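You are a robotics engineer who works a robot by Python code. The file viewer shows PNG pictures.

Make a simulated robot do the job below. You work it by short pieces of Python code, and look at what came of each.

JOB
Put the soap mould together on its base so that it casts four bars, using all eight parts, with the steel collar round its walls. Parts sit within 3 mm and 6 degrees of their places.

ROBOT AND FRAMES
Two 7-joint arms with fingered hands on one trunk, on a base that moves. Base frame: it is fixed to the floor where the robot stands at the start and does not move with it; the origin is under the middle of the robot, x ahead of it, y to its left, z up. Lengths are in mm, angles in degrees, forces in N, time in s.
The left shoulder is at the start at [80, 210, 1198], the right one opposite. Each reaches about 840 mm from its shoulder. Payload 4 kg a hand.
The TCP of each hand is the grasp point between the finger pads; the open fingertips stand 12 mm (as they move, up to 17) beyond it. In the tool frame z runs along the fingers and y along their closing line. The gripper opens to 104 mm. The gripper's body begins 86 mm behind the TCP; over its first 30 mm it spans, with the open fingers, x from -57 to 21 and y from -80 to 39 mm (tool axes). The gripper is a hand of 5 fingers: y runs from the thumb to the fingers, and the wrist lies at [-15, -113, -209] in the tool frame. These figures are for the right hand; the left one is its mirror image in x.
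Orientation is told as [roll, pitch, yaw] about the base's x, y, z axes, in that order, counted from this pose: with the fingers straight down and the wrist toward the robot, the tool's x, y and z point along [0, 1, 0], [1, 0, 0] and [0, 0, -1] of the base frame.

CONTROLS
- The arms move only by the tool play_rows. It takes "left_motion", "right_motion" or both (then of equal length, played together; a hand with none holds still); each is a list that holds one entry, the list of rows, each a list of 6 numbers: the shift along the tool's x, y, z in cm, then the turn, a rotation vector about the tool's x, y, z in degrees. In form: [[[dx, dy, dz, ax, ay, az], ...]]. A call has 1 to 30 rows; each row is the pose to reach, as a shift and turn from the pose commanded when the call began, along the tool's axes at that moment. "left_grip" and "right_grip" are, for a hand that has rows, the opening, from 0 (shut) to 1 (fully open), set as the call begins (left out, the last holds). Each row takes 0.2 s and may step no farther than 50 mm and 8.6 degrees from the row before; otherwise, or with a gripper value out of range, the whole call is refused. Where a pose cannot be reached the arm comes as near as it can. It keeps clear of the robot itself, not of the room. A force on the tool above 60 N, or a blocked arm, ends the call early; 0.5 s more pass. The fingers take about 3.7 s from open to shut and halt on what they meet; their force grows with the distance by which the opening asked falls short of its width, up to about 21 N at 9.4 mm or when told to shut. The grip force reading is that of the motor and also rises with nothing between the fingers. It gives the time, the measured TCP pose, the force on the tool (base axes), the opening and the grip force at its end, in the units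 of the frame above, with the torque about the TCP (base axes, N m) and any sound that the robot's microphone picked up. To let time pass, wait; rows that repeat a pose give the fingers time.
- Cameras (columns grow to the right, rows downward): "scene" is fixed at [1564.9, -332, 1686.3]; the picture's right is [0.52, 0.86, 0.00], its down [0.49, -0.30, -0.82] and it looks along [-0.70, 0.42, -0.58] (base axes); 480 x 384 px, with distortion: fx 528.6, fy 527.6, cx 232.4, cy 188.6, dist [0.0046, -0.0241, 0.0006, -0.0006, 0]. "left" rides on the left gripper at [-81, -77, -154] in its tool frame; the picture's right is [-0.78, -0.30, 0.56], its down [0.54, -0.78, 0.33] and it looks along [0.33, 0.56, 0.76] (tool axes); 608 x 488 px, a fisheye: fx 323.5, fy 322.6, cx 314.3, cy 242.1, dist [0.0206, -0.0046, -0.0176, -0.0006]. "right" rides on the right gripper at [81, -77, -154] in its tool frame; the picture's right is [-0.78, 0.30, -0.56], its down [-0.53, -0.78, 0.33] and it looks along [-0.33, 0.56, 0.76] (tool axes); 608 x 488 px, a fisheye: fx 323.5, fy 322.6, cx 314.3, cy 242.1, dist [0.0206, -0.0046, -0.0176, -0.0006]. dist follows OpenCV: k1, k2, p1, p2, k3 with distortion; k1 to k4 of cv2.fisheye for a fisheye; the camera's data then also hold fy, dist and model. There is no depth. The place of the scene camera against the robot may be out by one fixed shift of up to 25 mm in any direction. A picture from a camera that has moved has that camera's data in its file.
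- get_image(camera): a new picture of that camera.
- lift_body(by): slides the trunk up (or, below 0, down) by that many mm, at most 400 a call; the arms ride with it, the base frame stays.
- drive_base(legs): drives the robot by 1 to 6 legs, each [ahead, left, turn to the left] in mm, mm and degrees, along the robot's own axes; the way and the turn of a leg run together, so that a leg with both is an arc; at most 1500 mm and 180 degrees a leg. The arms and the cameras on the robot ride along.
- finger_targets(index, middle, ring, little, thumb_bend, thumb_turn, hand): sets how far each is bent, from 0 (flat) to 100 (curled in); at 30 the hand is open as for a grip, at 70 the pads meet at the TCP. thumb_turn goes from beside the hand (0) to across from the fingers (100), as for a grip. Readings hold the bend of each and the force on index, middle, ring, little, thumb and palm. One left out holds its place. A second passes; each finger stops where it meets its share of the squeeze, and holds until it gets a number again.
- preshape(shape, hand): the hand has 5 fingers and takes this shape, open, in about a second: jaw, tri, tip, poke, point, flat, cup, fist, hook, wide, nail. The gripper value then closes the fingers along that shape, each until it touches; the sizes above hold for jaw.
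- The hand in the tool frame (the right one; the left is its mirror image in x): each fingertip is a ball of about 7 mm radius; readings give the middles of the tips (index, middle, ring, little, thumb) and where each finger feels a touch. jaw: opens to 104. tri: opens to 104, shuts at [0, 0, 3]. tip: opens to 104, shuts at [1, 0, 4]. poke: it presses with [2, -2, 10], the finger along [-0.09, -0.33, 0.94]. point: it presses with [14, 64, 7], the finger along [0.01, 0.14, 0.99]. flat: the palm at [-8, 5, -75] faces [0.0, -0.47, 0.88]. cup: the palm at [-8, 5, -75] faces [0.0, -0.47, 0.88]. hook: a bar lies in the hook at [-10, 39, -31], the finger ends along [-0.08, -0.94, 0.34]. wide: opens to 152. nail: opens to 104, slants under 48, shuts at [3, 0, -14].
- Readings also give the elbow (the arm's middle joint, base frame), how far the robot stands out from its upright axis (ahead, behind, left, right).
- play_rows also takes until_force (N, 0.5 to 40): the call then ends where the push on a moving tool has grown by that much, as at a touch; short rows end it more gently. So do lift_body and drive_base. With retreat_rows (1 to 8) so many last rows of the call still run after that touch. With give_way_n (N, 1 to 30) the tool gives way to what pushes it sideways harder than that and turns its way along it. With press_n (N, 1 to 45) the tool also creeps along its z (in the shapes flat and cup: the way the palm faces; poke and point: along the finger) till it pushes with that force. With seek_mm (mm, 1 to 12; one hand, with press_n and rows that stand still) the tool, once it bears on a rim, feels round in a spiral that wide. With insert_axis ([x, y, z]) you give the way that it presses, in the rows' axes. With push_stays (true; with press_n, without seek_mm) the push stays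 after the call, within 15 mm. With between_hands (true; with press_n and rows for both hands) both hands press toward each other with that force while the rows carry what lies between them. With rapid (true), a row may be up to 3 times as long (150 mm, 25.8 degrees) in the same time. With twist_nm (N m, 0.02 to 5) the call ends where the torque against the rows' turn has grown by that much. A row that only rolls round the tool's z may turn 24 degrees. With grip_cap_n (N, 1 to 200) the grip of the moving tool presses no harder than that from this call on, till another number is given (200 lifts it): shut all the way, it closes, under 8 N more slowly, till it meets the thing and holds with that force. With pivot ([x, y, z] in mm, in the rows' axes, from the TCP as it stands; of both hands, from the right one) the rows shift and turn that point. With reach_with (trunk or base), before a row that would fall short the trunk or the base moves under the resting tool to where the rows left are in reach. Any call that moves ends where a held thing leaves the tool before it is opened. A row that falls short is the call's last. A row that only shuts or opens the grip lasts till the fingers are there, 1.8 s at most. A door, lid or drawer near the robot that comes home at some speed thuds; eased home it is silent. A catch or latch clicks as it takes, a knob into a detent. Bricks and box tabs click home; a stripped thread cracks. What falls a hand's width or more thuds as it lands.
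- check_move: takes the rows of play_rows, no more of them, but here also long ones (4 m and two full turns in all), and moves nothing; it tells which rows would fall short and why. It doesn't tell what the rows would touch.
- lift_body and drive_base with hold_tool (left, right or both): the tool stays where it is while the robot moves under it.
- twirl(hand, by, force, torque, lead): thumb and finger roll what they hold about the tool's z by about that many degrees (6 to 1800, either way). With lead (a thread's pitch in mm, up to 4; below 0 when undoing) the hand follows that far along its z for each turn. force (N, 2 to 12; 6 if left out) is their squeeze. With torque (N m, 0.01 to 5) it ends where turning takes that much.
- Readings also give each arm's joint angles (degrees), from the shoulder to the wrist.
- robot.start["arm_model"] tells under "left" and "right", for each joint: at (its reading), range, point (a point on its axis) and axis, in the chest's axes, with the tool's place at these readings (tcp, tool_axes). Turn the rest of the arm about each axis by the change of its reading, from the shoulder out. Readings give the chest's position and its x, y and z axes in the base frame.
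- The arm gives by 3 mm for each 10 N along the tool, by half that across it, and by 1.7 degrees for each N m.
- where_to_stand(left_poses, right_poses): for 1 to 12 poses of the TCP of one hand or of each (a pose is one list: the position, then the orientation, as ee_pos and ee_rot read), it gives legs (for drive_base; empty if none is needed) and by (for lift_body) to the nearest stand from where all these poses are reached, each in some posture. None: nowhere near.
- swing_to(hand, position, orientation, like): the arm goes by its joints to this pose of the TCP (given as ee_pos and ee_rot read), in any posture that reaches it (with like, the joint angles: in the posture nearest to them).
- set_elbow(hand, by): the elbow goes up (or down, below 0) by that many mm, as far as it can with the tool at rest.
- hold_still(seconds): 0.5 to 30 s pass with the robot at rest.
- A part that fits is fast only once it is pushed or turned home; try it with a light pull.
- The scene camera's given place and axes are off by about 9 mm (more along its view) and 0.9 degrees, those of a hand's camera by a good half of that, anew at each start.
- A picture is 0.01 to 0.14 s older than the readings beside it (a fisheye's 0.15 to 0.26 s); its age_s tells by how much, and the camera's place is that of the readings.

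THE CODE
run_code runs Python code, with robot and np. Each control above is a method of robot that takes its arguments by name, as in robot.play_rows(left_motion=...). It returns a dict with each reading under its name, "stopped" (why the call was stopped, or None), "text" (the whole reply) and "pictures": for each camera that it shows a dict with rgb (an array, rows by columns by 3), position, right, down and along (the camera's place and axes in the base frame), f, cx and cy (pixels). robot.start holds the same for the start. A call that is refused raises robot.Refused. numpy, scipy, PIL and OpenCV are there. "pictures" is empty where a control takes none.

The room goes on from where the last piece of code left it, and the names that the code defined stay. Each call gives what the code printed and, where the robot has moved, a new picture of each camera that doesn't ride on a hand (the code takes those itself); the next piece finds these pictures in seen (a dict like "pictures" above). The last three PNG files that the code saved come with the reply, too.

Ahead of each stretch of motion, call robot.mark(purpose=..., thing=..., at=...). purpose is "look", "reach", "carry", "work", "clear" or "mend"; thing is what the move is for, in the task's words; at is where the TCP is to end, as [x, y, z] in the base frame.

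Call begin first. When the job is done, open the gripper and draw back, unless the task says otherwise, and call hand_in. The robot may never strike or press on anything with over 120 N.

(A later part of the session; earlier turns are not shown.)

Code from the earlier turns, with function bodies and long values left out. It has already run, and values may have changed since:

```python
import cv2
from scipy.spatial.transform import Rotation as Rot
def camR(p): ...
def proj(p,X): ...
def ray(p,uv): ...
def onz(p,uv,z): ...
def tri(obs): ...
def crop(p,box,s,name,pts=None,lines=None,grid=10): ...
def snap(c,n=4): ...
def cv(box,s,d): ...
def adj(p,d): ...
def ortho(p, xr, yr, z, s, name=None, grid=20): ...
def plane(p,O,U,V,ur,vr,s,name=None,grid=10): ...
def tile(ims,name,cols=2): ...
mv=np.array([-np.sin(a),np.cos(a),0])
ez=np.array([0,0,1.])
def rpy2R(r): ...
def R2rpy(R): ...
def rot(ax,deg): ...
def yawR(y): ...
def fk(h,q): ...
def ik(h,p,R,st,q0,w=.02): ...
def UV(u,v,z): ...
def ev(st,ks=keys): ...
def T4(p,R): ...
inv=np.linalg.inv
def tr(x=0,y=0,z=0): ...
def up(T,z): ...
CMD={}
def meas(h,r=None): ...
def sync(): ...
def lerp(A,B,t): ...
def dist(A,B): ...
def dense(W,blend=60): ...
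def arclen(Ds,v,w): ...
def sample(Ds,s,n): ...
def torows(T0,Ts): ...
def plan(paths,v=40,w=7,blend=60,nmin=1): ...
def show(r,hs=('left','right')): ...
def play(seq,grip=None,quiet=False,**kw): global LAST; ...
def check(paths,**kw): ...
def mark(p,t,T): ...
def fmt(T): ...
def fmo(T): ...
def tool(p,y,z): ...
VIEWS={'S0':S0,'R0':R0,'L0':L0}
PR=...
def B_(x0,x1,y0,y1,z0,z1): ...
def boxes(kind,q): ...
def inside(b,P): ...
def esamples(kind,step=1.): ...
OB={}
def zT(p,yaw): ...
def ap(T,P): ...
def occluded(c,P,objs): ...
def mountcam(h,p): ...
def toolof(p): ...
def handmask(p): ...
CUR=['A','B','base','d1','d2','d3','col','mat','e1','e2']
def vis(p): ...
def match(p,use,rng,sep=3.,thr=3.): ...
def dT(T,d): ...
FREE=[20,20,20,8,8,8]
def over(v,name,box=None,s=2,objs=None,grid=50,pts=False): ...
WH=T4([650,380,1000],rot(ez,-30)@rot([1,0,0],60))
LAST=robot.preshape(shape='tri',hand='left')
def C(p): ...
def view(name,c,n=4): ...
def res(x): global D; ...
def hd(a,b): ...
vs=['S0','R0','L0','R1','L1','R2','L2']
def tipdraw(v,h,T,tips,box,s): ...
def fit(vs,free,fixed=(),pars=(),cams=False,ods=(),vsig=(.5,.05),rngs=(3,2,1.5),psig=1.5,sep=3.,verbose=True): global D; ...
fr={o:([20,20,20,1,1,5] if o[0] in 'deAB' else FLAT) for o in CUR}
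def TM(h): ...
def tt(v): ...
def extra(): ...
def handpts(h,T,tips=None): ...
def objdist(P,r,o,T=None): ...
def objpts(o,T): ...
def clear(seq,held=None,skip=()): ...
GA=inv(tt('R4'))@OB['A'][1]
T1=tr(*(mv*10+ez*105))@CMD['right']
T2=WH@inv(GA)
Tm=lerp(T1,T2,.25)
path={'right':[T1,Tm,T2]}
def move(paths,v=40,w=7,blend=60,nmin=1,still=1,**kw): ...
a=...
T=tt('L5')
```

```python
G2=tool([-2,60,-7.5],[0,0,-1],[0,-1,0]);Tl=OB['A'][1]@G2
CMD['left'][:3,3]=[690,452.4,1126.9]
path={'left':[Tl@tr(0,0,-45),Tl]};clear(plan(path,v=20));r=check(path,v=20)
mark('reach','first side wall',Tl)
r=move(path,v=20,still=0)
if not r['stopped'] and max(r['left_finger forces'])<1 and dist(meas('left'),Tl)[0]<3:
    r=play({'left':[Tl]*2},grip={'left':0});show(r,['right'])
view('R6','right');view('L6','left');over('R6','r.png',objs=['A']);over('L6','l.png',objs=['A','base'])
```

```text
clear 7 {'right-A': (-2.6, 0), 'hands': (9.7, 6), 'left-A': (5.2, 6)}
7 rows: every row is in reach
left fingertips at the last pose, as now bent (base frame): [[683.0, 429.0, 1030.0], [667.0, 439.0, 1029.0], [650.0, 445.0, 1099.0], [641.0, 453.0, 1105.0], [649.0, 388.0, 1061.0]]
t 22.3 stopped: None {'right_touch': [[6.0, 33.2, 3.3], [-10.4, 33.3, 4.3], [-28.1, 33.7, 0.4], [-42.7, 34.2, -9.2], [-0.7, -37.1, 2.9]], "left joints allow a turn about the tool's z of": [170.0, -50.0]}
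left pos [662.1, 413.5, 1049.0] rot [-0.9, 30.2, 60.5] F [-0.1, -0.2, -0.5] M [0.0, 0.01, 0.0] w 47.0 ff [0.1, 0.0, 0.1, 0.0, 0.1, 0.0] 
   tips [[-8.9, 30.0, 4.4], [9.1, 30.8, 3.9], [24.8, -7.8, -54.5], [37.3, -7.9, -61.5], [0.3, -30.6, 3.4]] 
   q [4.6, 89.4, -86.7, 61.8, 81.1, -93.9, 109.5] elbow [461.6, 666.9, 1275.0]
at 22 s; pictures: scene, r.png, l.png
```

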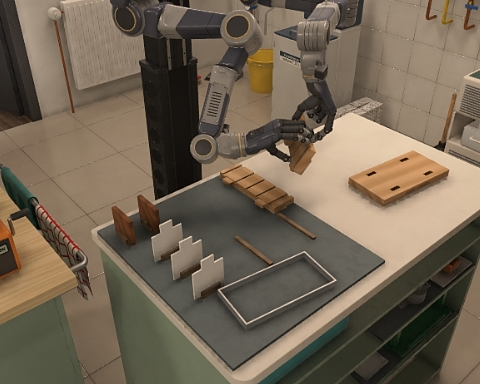

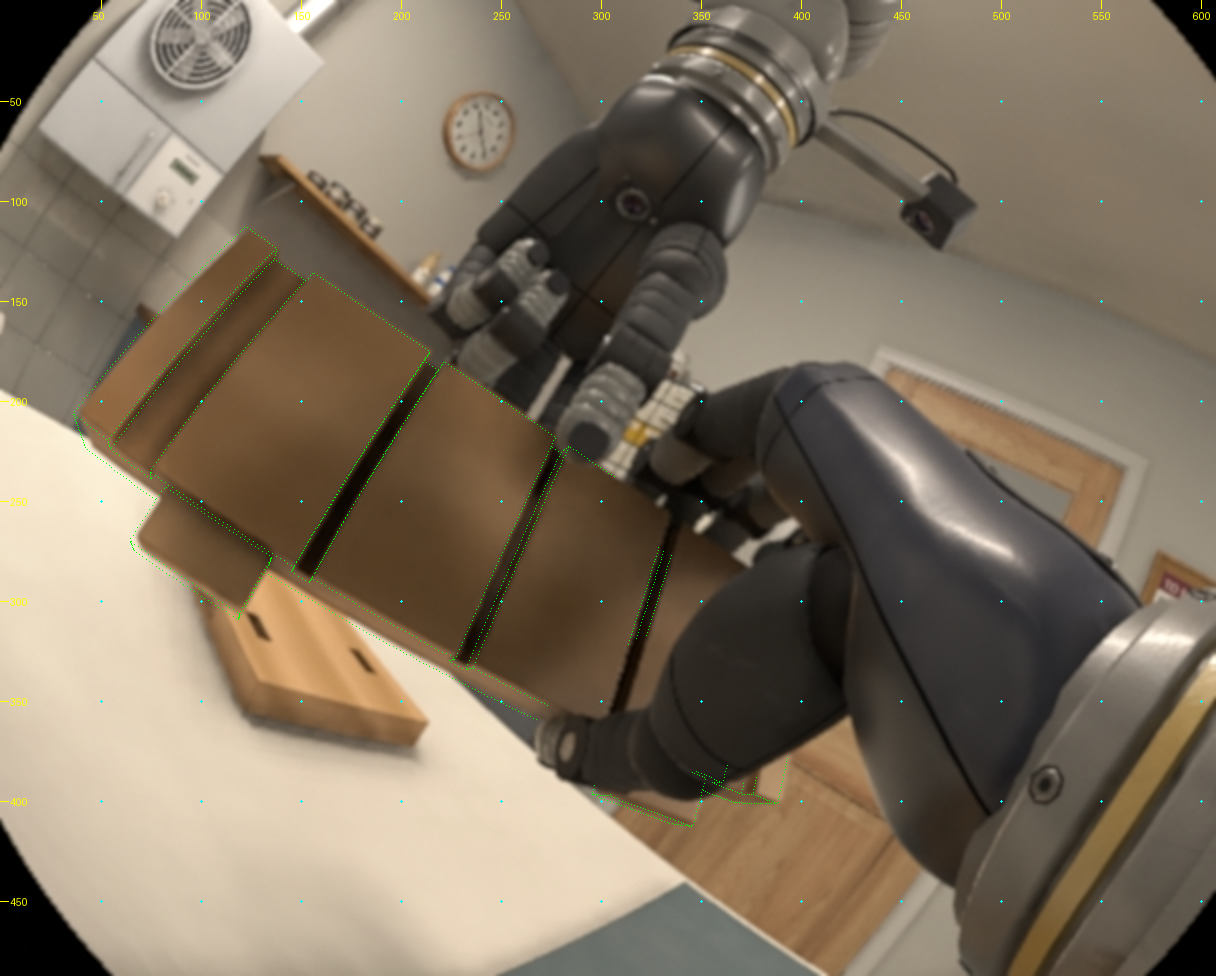

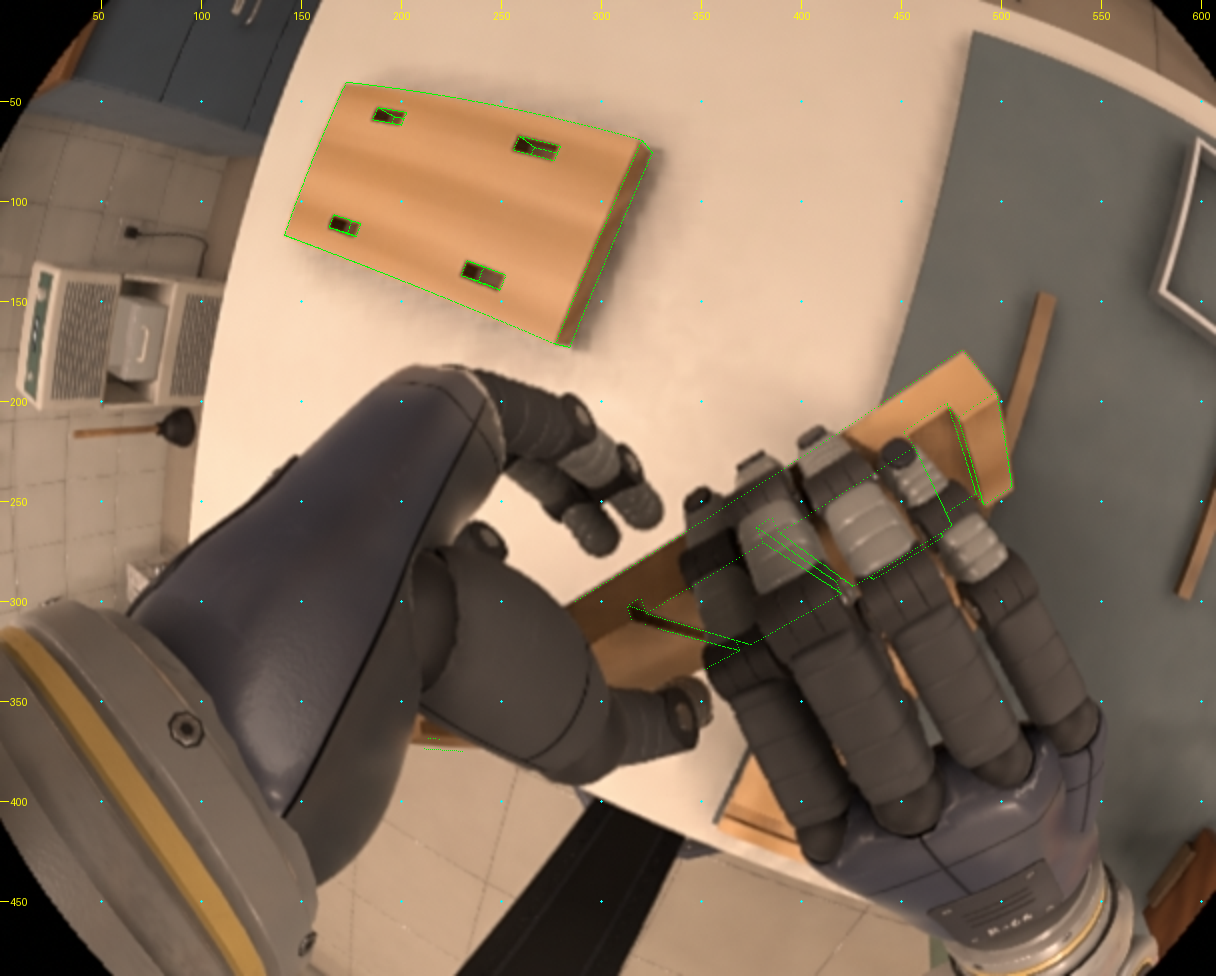

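```python
fit(['R6'],{'A':FREE},fixed=['base'],rngs=(3,2,1.5))
fit(['L6'],{},fixed=['base'],rngs=(2,1.5))
print(fmt(Tl),fmt(meas('left')),fmt(tt('L6')));g=inv(OB['A'][1])@lerp(tt('L6'),meas('left'),.4);print('tool in wall',g[:3,3].round(1))
if np.linalg.norm(g[:3,3]-G2[:3,3])<4:
    T=tr(*(OB['A'][1][:3,:3]@(G2[:3,3]-g[:3,3])*.7))@CMD['left']
    r=play({'left':[T]*3},grip={'left':0});show(r,['right'])
    view('R6','right');view('L6','left');over('R6','r.png',objs=['A']);over('L6','l.png',objs=['A','base'])
```

```text
n {'R6': 789} med 0.23
A ([649.2, 378.4, 998.2], [59.82, -1.27, -29.89]) sd [0.48 0.57 0.4  0.14 0.11 0.1 ]
R6 [ 0.21  1.05 -0.4  -0.03  0.02 -0.03]
n {'L6': 303} med 0.16
L6 [ 0.73  0.14  0.17  0.01 -0.01  0.07]
([664.0, 412.4, 1046.3], [-1.3, 30.3, 60.5]) ([662.1, 413.5, 1049.0], [-0.9, 30.2, 60.5]) ([664.6, 412.7, 1047.2], [-1.2, 30.2, 60.3])
tool in wall [-3.7 61.7 -7.1]
t 23.4 stopped: None {'left_mean force': [0.42, -0.15, -0.13], 'right_mean force': [0.3, -0.01, -2.0], 'right_touch': [[6.2, 33.2, 4.0], [-11.6, 33.1, 4.0], [-29.1, 32.8, 0.2], [-43.4, 33.4, -7.2], [1.6, -36.3, 3.7]], "left joints allow a turn about the tool's z of": [170.0, -50.0]}
left pos [665.0, 412.4, 1047.8] rot [-0.9, 30.2, 60.5] F [0.1, -0.1, 0.2] M [0.01, 0.03, 0.01] w 27.5 ff [0.0, 0.0, 0.0, 0.0, 0.1, 0.0] 
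   tips [[-9.1, 18.5, 4.3], [9.4, 19.8, 3.5], [24.8, -7.8, -54.5], [37.3, -7.9, -61.5], [0.1, -21.3, 2.5]] 
   q [4.3, 89.3, -86.8, 61.5, 81.0, -93.8, 109.3] elbow [462.3, 665.2, 1272.9]
t 23.4 stopped: None {'left_mean force': [0.42, -0.15, -0.13], 'right_mean force': [0.3, -0.01, -2.0], 'right_touch': [[6.2, 33.2, 4.0], [-11.6, 33.1, 4.0], [-29.1, 32.8, 0.2], [-43.4, 33.4, -7.2], [1.6, -36.3, 3.7]], "left joints allow a turn about the tool's z of": [170.0, -50.0]}
right pos [693.8, 384.0, 1026.0] rot [-1.7, -59.9, 61.7] F [1.1, 0.1, -2.0] M [-0.01, -0.09, -0.01] w 62.1 ff [11.4, 4.9, 1.9, 2.0, 21.3, 0.1] 
   tips [[5.1, 37.6, 4.2], [-11.4, 38.5, 3.8], [-27.9, 37.5, 0.4], [-43.7, 36.0, -12.3], [1.3, -40.9, 3.5]] 
   q [-24.6, 83.9, 138.7, 82.5, -12.3, -110.5, -140.9] elbow [480.5, 337.9, 1262.6]
at 24 s; pictures: scene, r.png, l.png
```

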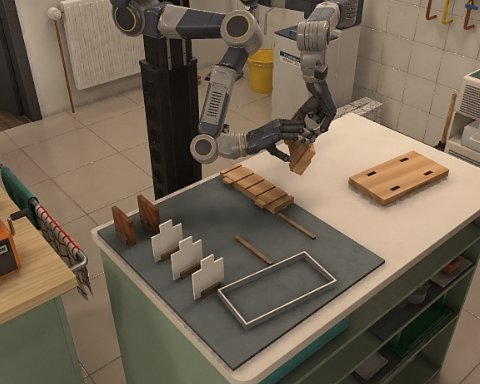

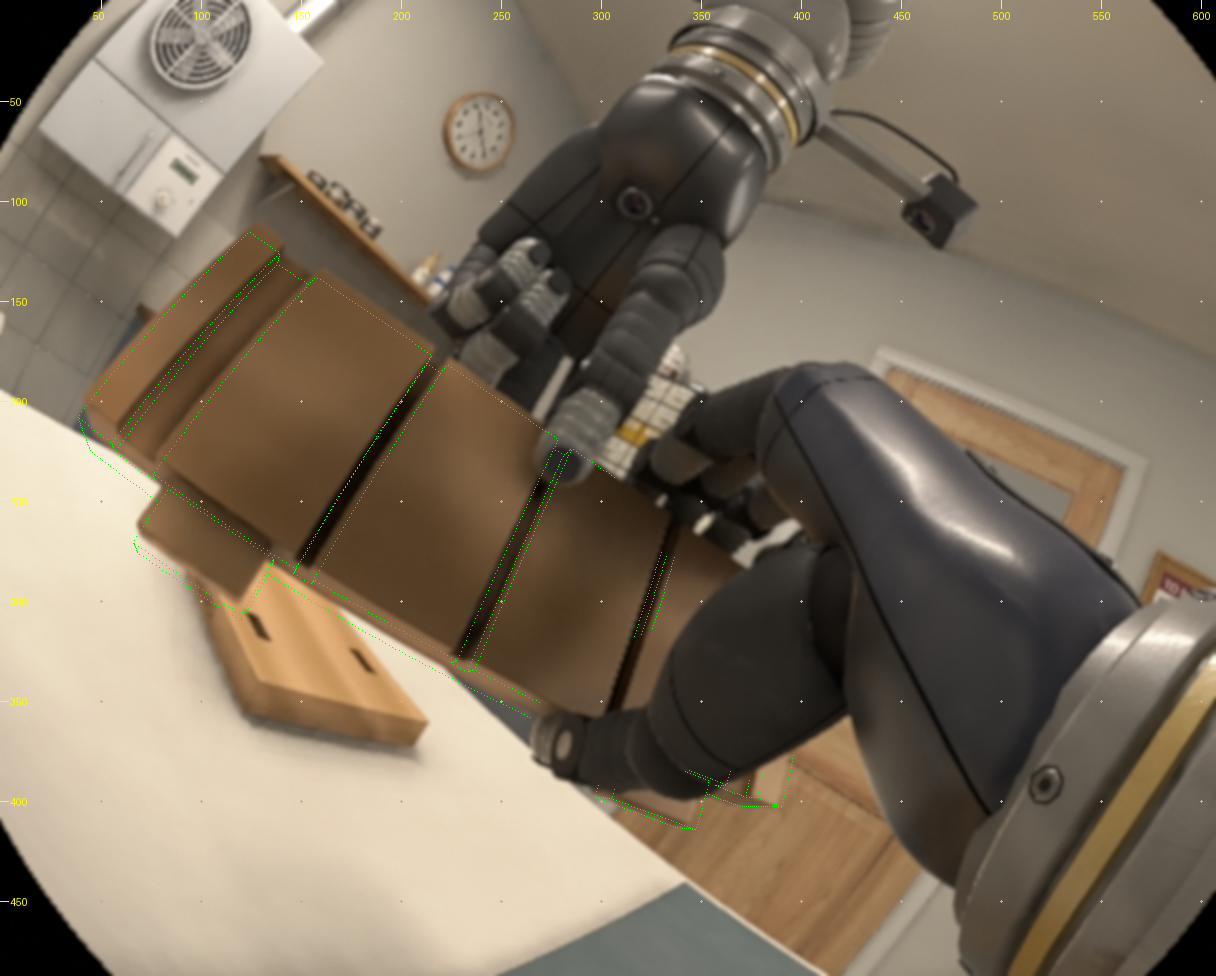

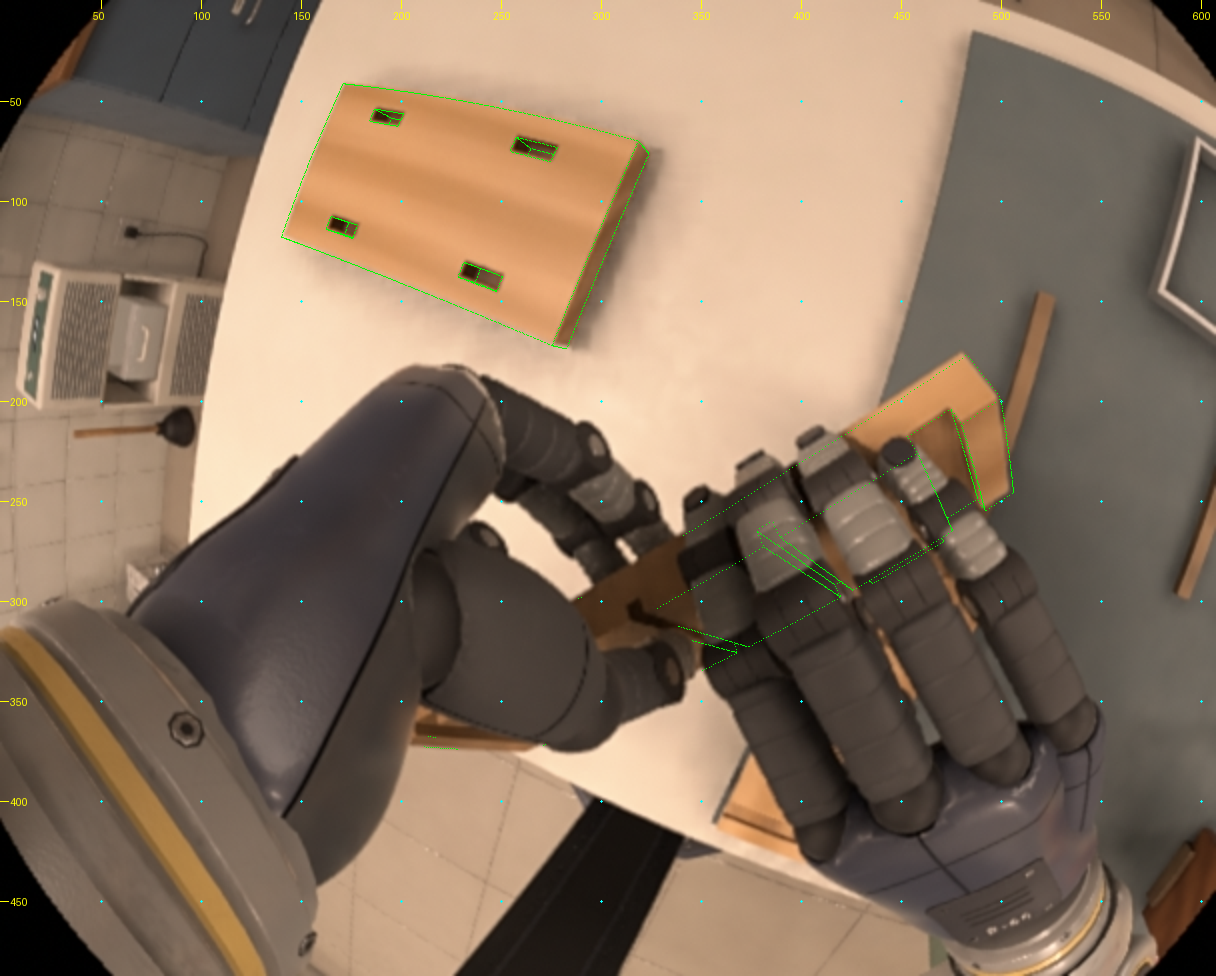

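```python
def grip(h,g,n=1,**kw):
    global LAST
    r=robot.play_rows(**{h+'_motion':[[[0]*6]*n],h+'_grip':float(g)},**kw);LAST=r;show(r,[h]);return r
r=grip('left',0)
if r['left_finger forces'][4]>12 and min(r['left_finger forces'][:2])>2:
    mark('clear','first side wall',CMD['right']@tr(0,0,-70))
    r=grip('right',.8)
    if max(r['right_finger forces'])<1:
        r=move({'right':[CMD['right']@tr(0,0,-25),CMD['right']@tr(-10,0,-70)]},v=20);show(r,['left'])
view('R7','right');view('L7','left');over('R7','r.png',objs=['A']);over('L7','l.png',objs=['A','base'])
```

```text
t 24.6 stopped: None {'left_mean force': [0.65, 0.31, 0.06], 'left_touch': [[-9.2, 8.7, 3.8], [9.2, 8.7, 3.6], None, None, [-0.7, -6.6, 1.3]], 'right_mean force': [-0.2, -0.36, -1.55], 'right_touch': [[6.5, 32.6, 4.0], [-11.5, 33.2, 3.5], [-27.6, 32.2, 0.2], [-42.2, 32.8, -8.9], [-0.1, -36.6, 3.1]], "left joints allow a turn about the tool's z of": [170.0, -50.0]}
left pos [665.0, 412.4, 1047.5] rot [-0.9, 30.2, 60.5] F [0.7, 0.1, -0.8] M [0.05, -0.01, 0.01] w 12.0 ff [10.3, 8.9, 0.1, 0.0, 18.4, 0.0] 
   tips [[-8.7, 13.2, 4.2], [8.6, 12.0, 2.7], [24.9, -6.4, -58.9], [36.4, -8.1, -65.3], [-0.7, -11.9, 2.1]] 
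   q [4.3, 89.3, -86.8, 61.5, 80.9, -93.8, 109.4] elbow [462.3, 665.2, 1272.9]
t 25.9 stopped: None {'left_mean force': [0.24, -0.08, 0.25], 'left_touch': [[-8.9, 7.8, 3.1], [9.5, 7.8, 3.6], None, None, [1.3, -8.3, 2.2]], 'right_mean force': [-0.3, 0.02, -0.14], "right joints allow a turn about the tool's z of": [80.0, -40.0]}
right pos [694.0, 383.5, 1026.0] rot [-1.2, -60.0, 61.5] F [0.2, 0.4, -0.1] M [0.04, 0.0, 0.0] w 83.6 ff [0.1, 0.1, 0.0, 0.0, 0.1, 0.0] 
   tips [[5.7, 48.4, 3.6], [-10.5, 47.2, 4.2], [-27.6, 48.6, 1.6], [-42.3, 48.6, -14.6], [-0.6, -50.6, 3.6]] 
   q [-24.5, 83.8, 138.7, 82.5, -12.3, -110.5, -140.7] elbow [483.1, 338.5, 1261.3]
t 27.6 stopped: None {'left_touch': [[-9.0, 7.8, 3.0], [8.4, 7.9, 2.8], None, None, [0.3, -7.9, 1.9]], "right joints allow a turn about the tool's z of": [70.0, -20.0]}
right pos [671.2, 325.0, 1060.9] rot [-1.3, -60.0, 61.5] F [0.7, 0.8, -0.3] M [0.0, -0.01, 0.02] w 83.5 ff [0.1, 0.1, 0.0, 0.0, 0.0, 0.1] 
   tips [[5.7, 48.4, 3.6], [-10.5, 47.2, 4.2], [-27.6, 48.6, 1.6], [-42.3, 48.6, -14.6], [0.2, -48.2, 3.0]] 
   q [-9.9, 95.6, 146.8, 91.6, -35.7, -115.4, -151.5] elbow [516.2, 265.5, 1323.7]
t 27.6 stopped: None {'left_touch': [[-9.0, 7.8, 3.0], [8.4, 7.9, 2.8], None, None, [0.3, -7.9, 1.9]], "right joints allow a turn about the tool's z of": [70.0, -20.0]}
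left pos [664.4, 412.5, 1046.4] rot [-0.9, 30.2, 60.5] F [-0.7, 0.5, -0.8] M [0.02, 0.02, 0.0] w 12.8 ff [7.1, 7.2, 0.1, 0.1, 13.3, 0.0] 
   tips [[-9.6, 11.6, 2.7], [8.6, 12.0, 2.7], [24.7, -4.3, -64.1], [38.4, -5.2, -70.9], [-0.1, -12.3, 1.7]] 
   q [4.3, 89.6, -86.8, 61.5, 81.2, -93.9, 109.4] elbow [462.3, 665.2, 1272.9]
at 28 s; pictures: scene, r.png, l.png
```

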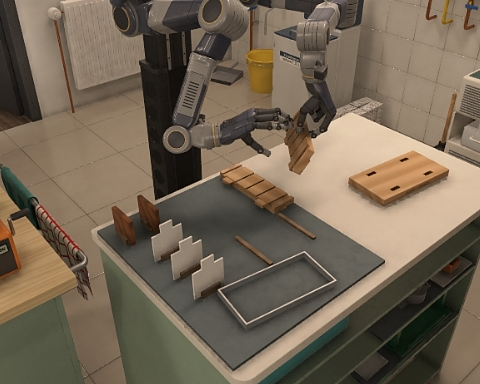

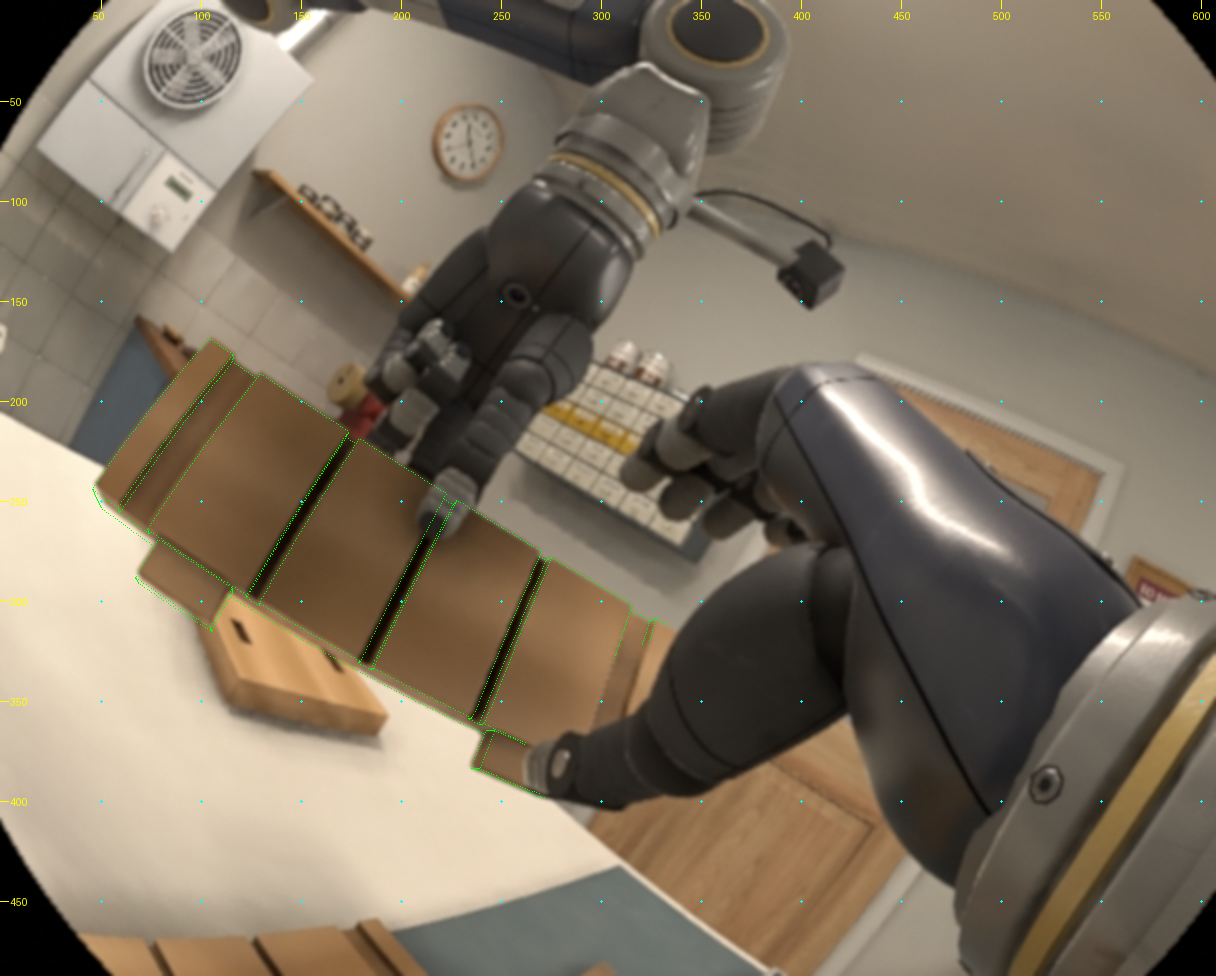

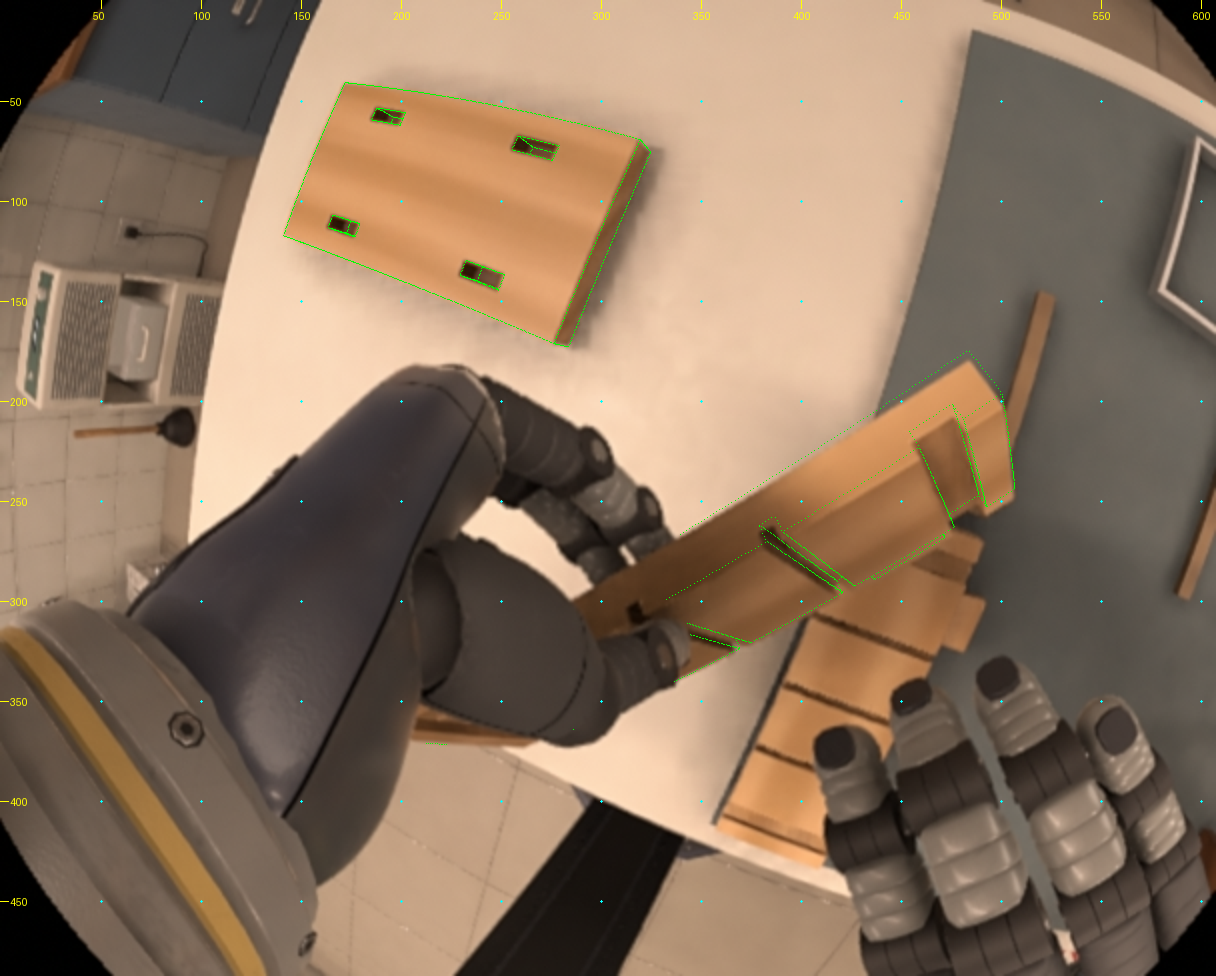

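```python
_hm=handmask
def handmask(p):
    m=_hm(p)
    if p['cam']!='scene' and p['tips'][4][1]>-35:
        f=(lambda u,v:(int(628.6-u),int(v))) if p['cam']=='right' else (lambda u,v:(int(u),int(v)))
        k=max(0,-p['tips'][4][1]-12)*1.1
        cv2.fillPoly(m,[np.array([f(*x) for x in[(200,265),(250,262),(290,295),(312,325),(316,355+k),(290,380+k),(255,375+k),(205,360)]])],1)
        cv2.fillPoly(m,[np.array([f(*x) for x in[(235,183),(305,208-k),(335,245-k),(335,268),(300,290),(240,250)]])],1)
    return m
VIEWS['R7']['polys']=[[(205,235),(245,235),(240,270),(205,272)]]
fit(['R7','L7'],{'A':FREE},fixed=['base'],rngs=(5,3,2,1.5),pars=['T2','gw','ew','ep','gd','t0','tw','tl'],psig=.5)
GA=inv(tt('L7'))@OB['A'][1];print(fmo(inv(GA@G2)),inv(GA)[:3,3])
def wallT(s): # s=+1 far, -1 near
    n=np.array([-s,0,0.]);return OB['base'][1]@T4([s*(PR['mq']-(PR['t0']+PR['t1'])/2),0,0],np.array([np.cross(ez,n),ez,n]).T)
Th=up(wallT(1),15+14)@inv(GA);print(fmt(Th),fmt(CMD['left']),fmt(tt('L7')))
T1=lerp(CMD['left'],Th,.2);T1[:3,3]=CMD['left'][:3,3]+[40,110,0]
path={'left':[T1,up(Th,55),Th]};clear(plan(path,v=30,w=6),('left','A',GA));r=check(path,v=30,w=6)
if 'every row' in r['text']:
    mark('carry','first side wall',wallT(1)@inv(GA))
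    r=move(path,v=30,w=6,still=2);OB['A'][1]=CMD['left']@GA
    view('R8','right');view('L8','left');view('S8','scene',8);over('R8','r.png',(60,200,260,400),5,objs=['A','base']);over('L8','l.png',objs=['A','base'])
```

```text
n {'R7': 545, 'L7': 592} med 0.18
A ([647.8, 378.3, 998.3], [60.13, -1.05, -30.99]) sd [0.25 0.25 0.28 0.1  0.09 0.07]
T2=15.86(0.11), gw=4.22(0.11), ew=12.78(0.17), ep=91.94(0.10), gd=4.93(0.14), t0=3.08(0.47), tw=29.46(0.34), tl=15.00(0.50)
R7 [ 0.03  0.16 -1.39 -0.    0.09 -0.08]
L7 [ 1.03 -0.62 -0.14 -0.09 -0.02 -0.03]
([-0.4, 0.5, -1.0], [0.29, -0.92, -1.7]) [-1.64564451 61.03398465 -8.04891055]
([806.0, 686.8, 972.5], [-0.9, 0.3, 4.3]) ([664.9, 411.6, 1045.1], [-1.3, 30.3, 60.5]) ([664.9, 411.7, 1047.1], [-1.2, 30.2, 60.4])
clear 16 {'held-table': (28.5, 15), 'held-base': (14.0, 15)}
16 rows: every row is in reach
left fingertips at the last pose, as now bent (base frame): [[817.0, 679.0, 972.0], [817.0, 697.0, 971.0], [799.0, 713.0, 1039.0], [797.0, 725.0, 1045.0], [792.0, 686.0, 973.0]]
t 31.9 stopped: None {'left_mean force': [-0.06, 0.26, 0.12], 'left_touch': [[-9.1, 6.9, 3.5], [9.1, 8.3, 2.8], None, None, [1.2, -7.7, 1.9]], 'right_mean force': [-0.18, 0.06, -0.08], "left joints allow a turn about the tool's z of": [40.0, -70.0]}
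left pos [805.7, 687.2, 973.7] rot [-0.8, 0.2, 4.2] F [0.8, 0.8, 0.4] M [0.01, -0.01, 0.01] w 11.7 ff [5.9, 7.3, 0.0, 0.1, 13.7, 0.0] 
   tips [[-9.7, 11.7, 3.2], [7.5, 13.7, 2.7], [24.7, -4.3, -64.1], [38.4, -5.2, -70.9], [-0.1, -12.3, 1.7]] 
   q [28.7, 79.6, -90.2, 47.9, 70.7, -47.4, 20.9] elbow [399.4, 771.2, 1221.6]
at 32 s; pictures: scene, r.png, l.png
```

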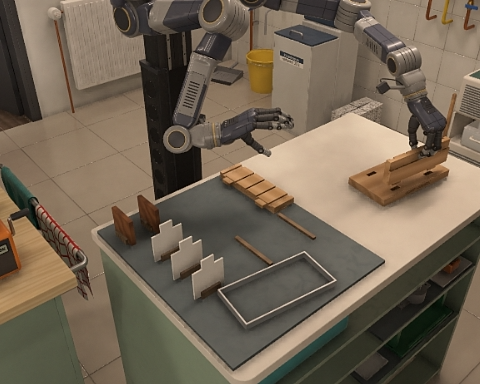

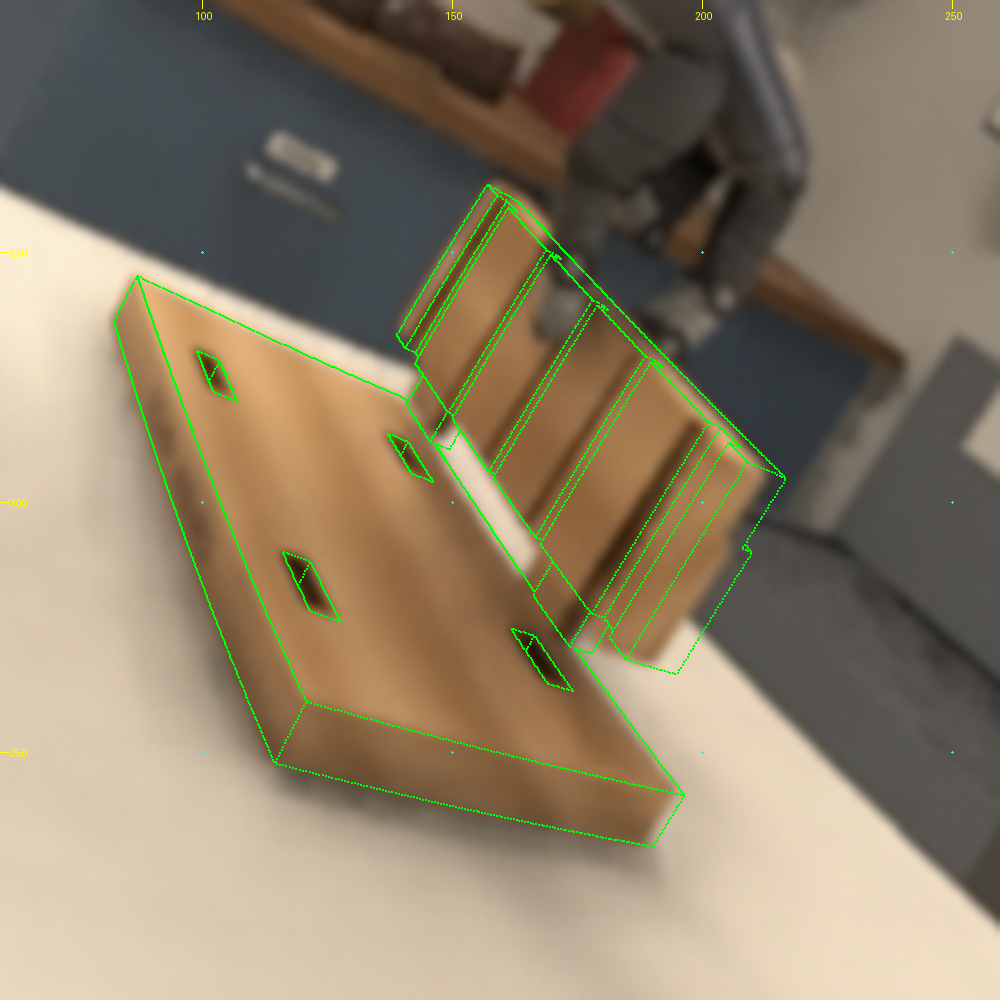

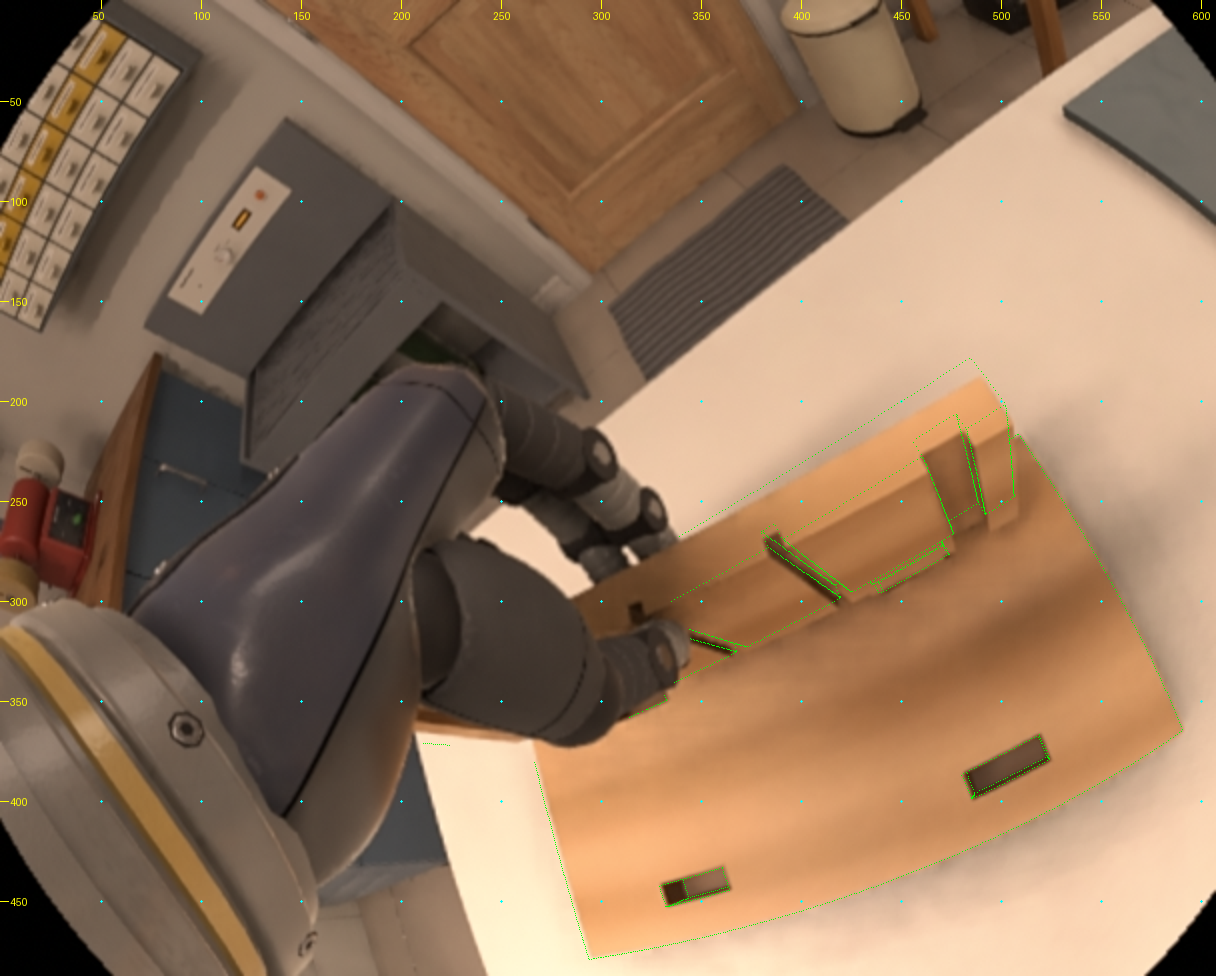

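```python
def rel(o,Tt):
    T=OB[o][1];Rb_=OB['base'][1][:3,:3];dp=Rb_.T@(T[:3,3]-Tt[:3,3]);dr=Rb_.T@np.degrees(Rot.from_matrix(T[:3,:3]@Tt[:3,:3].T).as_rotvec());print(o,'rel to place: d',dp.round(2),'rot',dr.round(2));return dp,dr
OB['A'][1]=dT(OB['A'][1],np.array([0,0,0,0,0,-2.5]))
VIEWS['R8']['polys']=[[(165,240),(200,240),(205,268),(165,270)]];VIEWS['S8']['polys']=[[(405,110),(450,110),(445,160),(405,160)]]
fit(['R8','L8'],{'A':FREE},fixed=['base'],rngs=(5,3,2),verbose=False)
fit(['R8','L8','S8'],{'A':FREE,'base':[.5,.5,.5,.01,.01,.1]},rngs=(2,1.5,1.2),pars=['T1','T2','Hs','gw','ew','ep','gd','t0','t1','tw','tl','mw','mt','mq','mp'],psig=.6)
rel('A',wallT(1));print(fmt(tt('L8')),fmt(CMD['left']))
over('R8','r.png',(70,220,230,380),7,objs=['A','base']);over('L8','l.png',(250,170,608,488),4,objs=['A','base']);over('S8','s.png',(340,120,460,215),10,objs=['A','base'])
```

```text
n {'R8': 326, 'L8': 596, 'S8': 155} med 0.13
A ([796.5, 687.0, 912.3], [89.0, 1.0, -89.64]) sd [0.31 0.35 0.36 0.16 0.12 0.09]
base ([762.4, 683.1, 882.2], [-0.01, -0.0, 2.53]) sd [0.3  0.33 0.28 0.01 0.01 0.06]
T1=20.14(0.36), T2=15.86(0.10), Hs=44.97(0.59), gw=4.59(0.17), ew=12.79(0.18), ep=91.90(0.12), gd=4.96(0.15), t0=3.18(0.49), t1=12.00(0.60), tw=29.45(0.58), tl=14.96(0.57), mw=31.20(0.32), mt=10.16(0.47), mq=42.68(0.25), mp=66.18(0.18)
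R8 [ 0.31  0.69  0.53 -0.03  0.09 -0.02]
L8 [-0.84 -0.12 -0.62 -0.05 -0.05 -0.05]
A rel to place: d [-0.9   2.41 30.05] rot [ 1.02  0.98 -2.15]
([806.0, 688.0, 973.2], [-1.0, 0.2, 4.1]) ([806.0, 686.8, 972.5], [-0.9, 0.3, 4.3])
at 32 s; pictures: r.png, l.png, s.png
```

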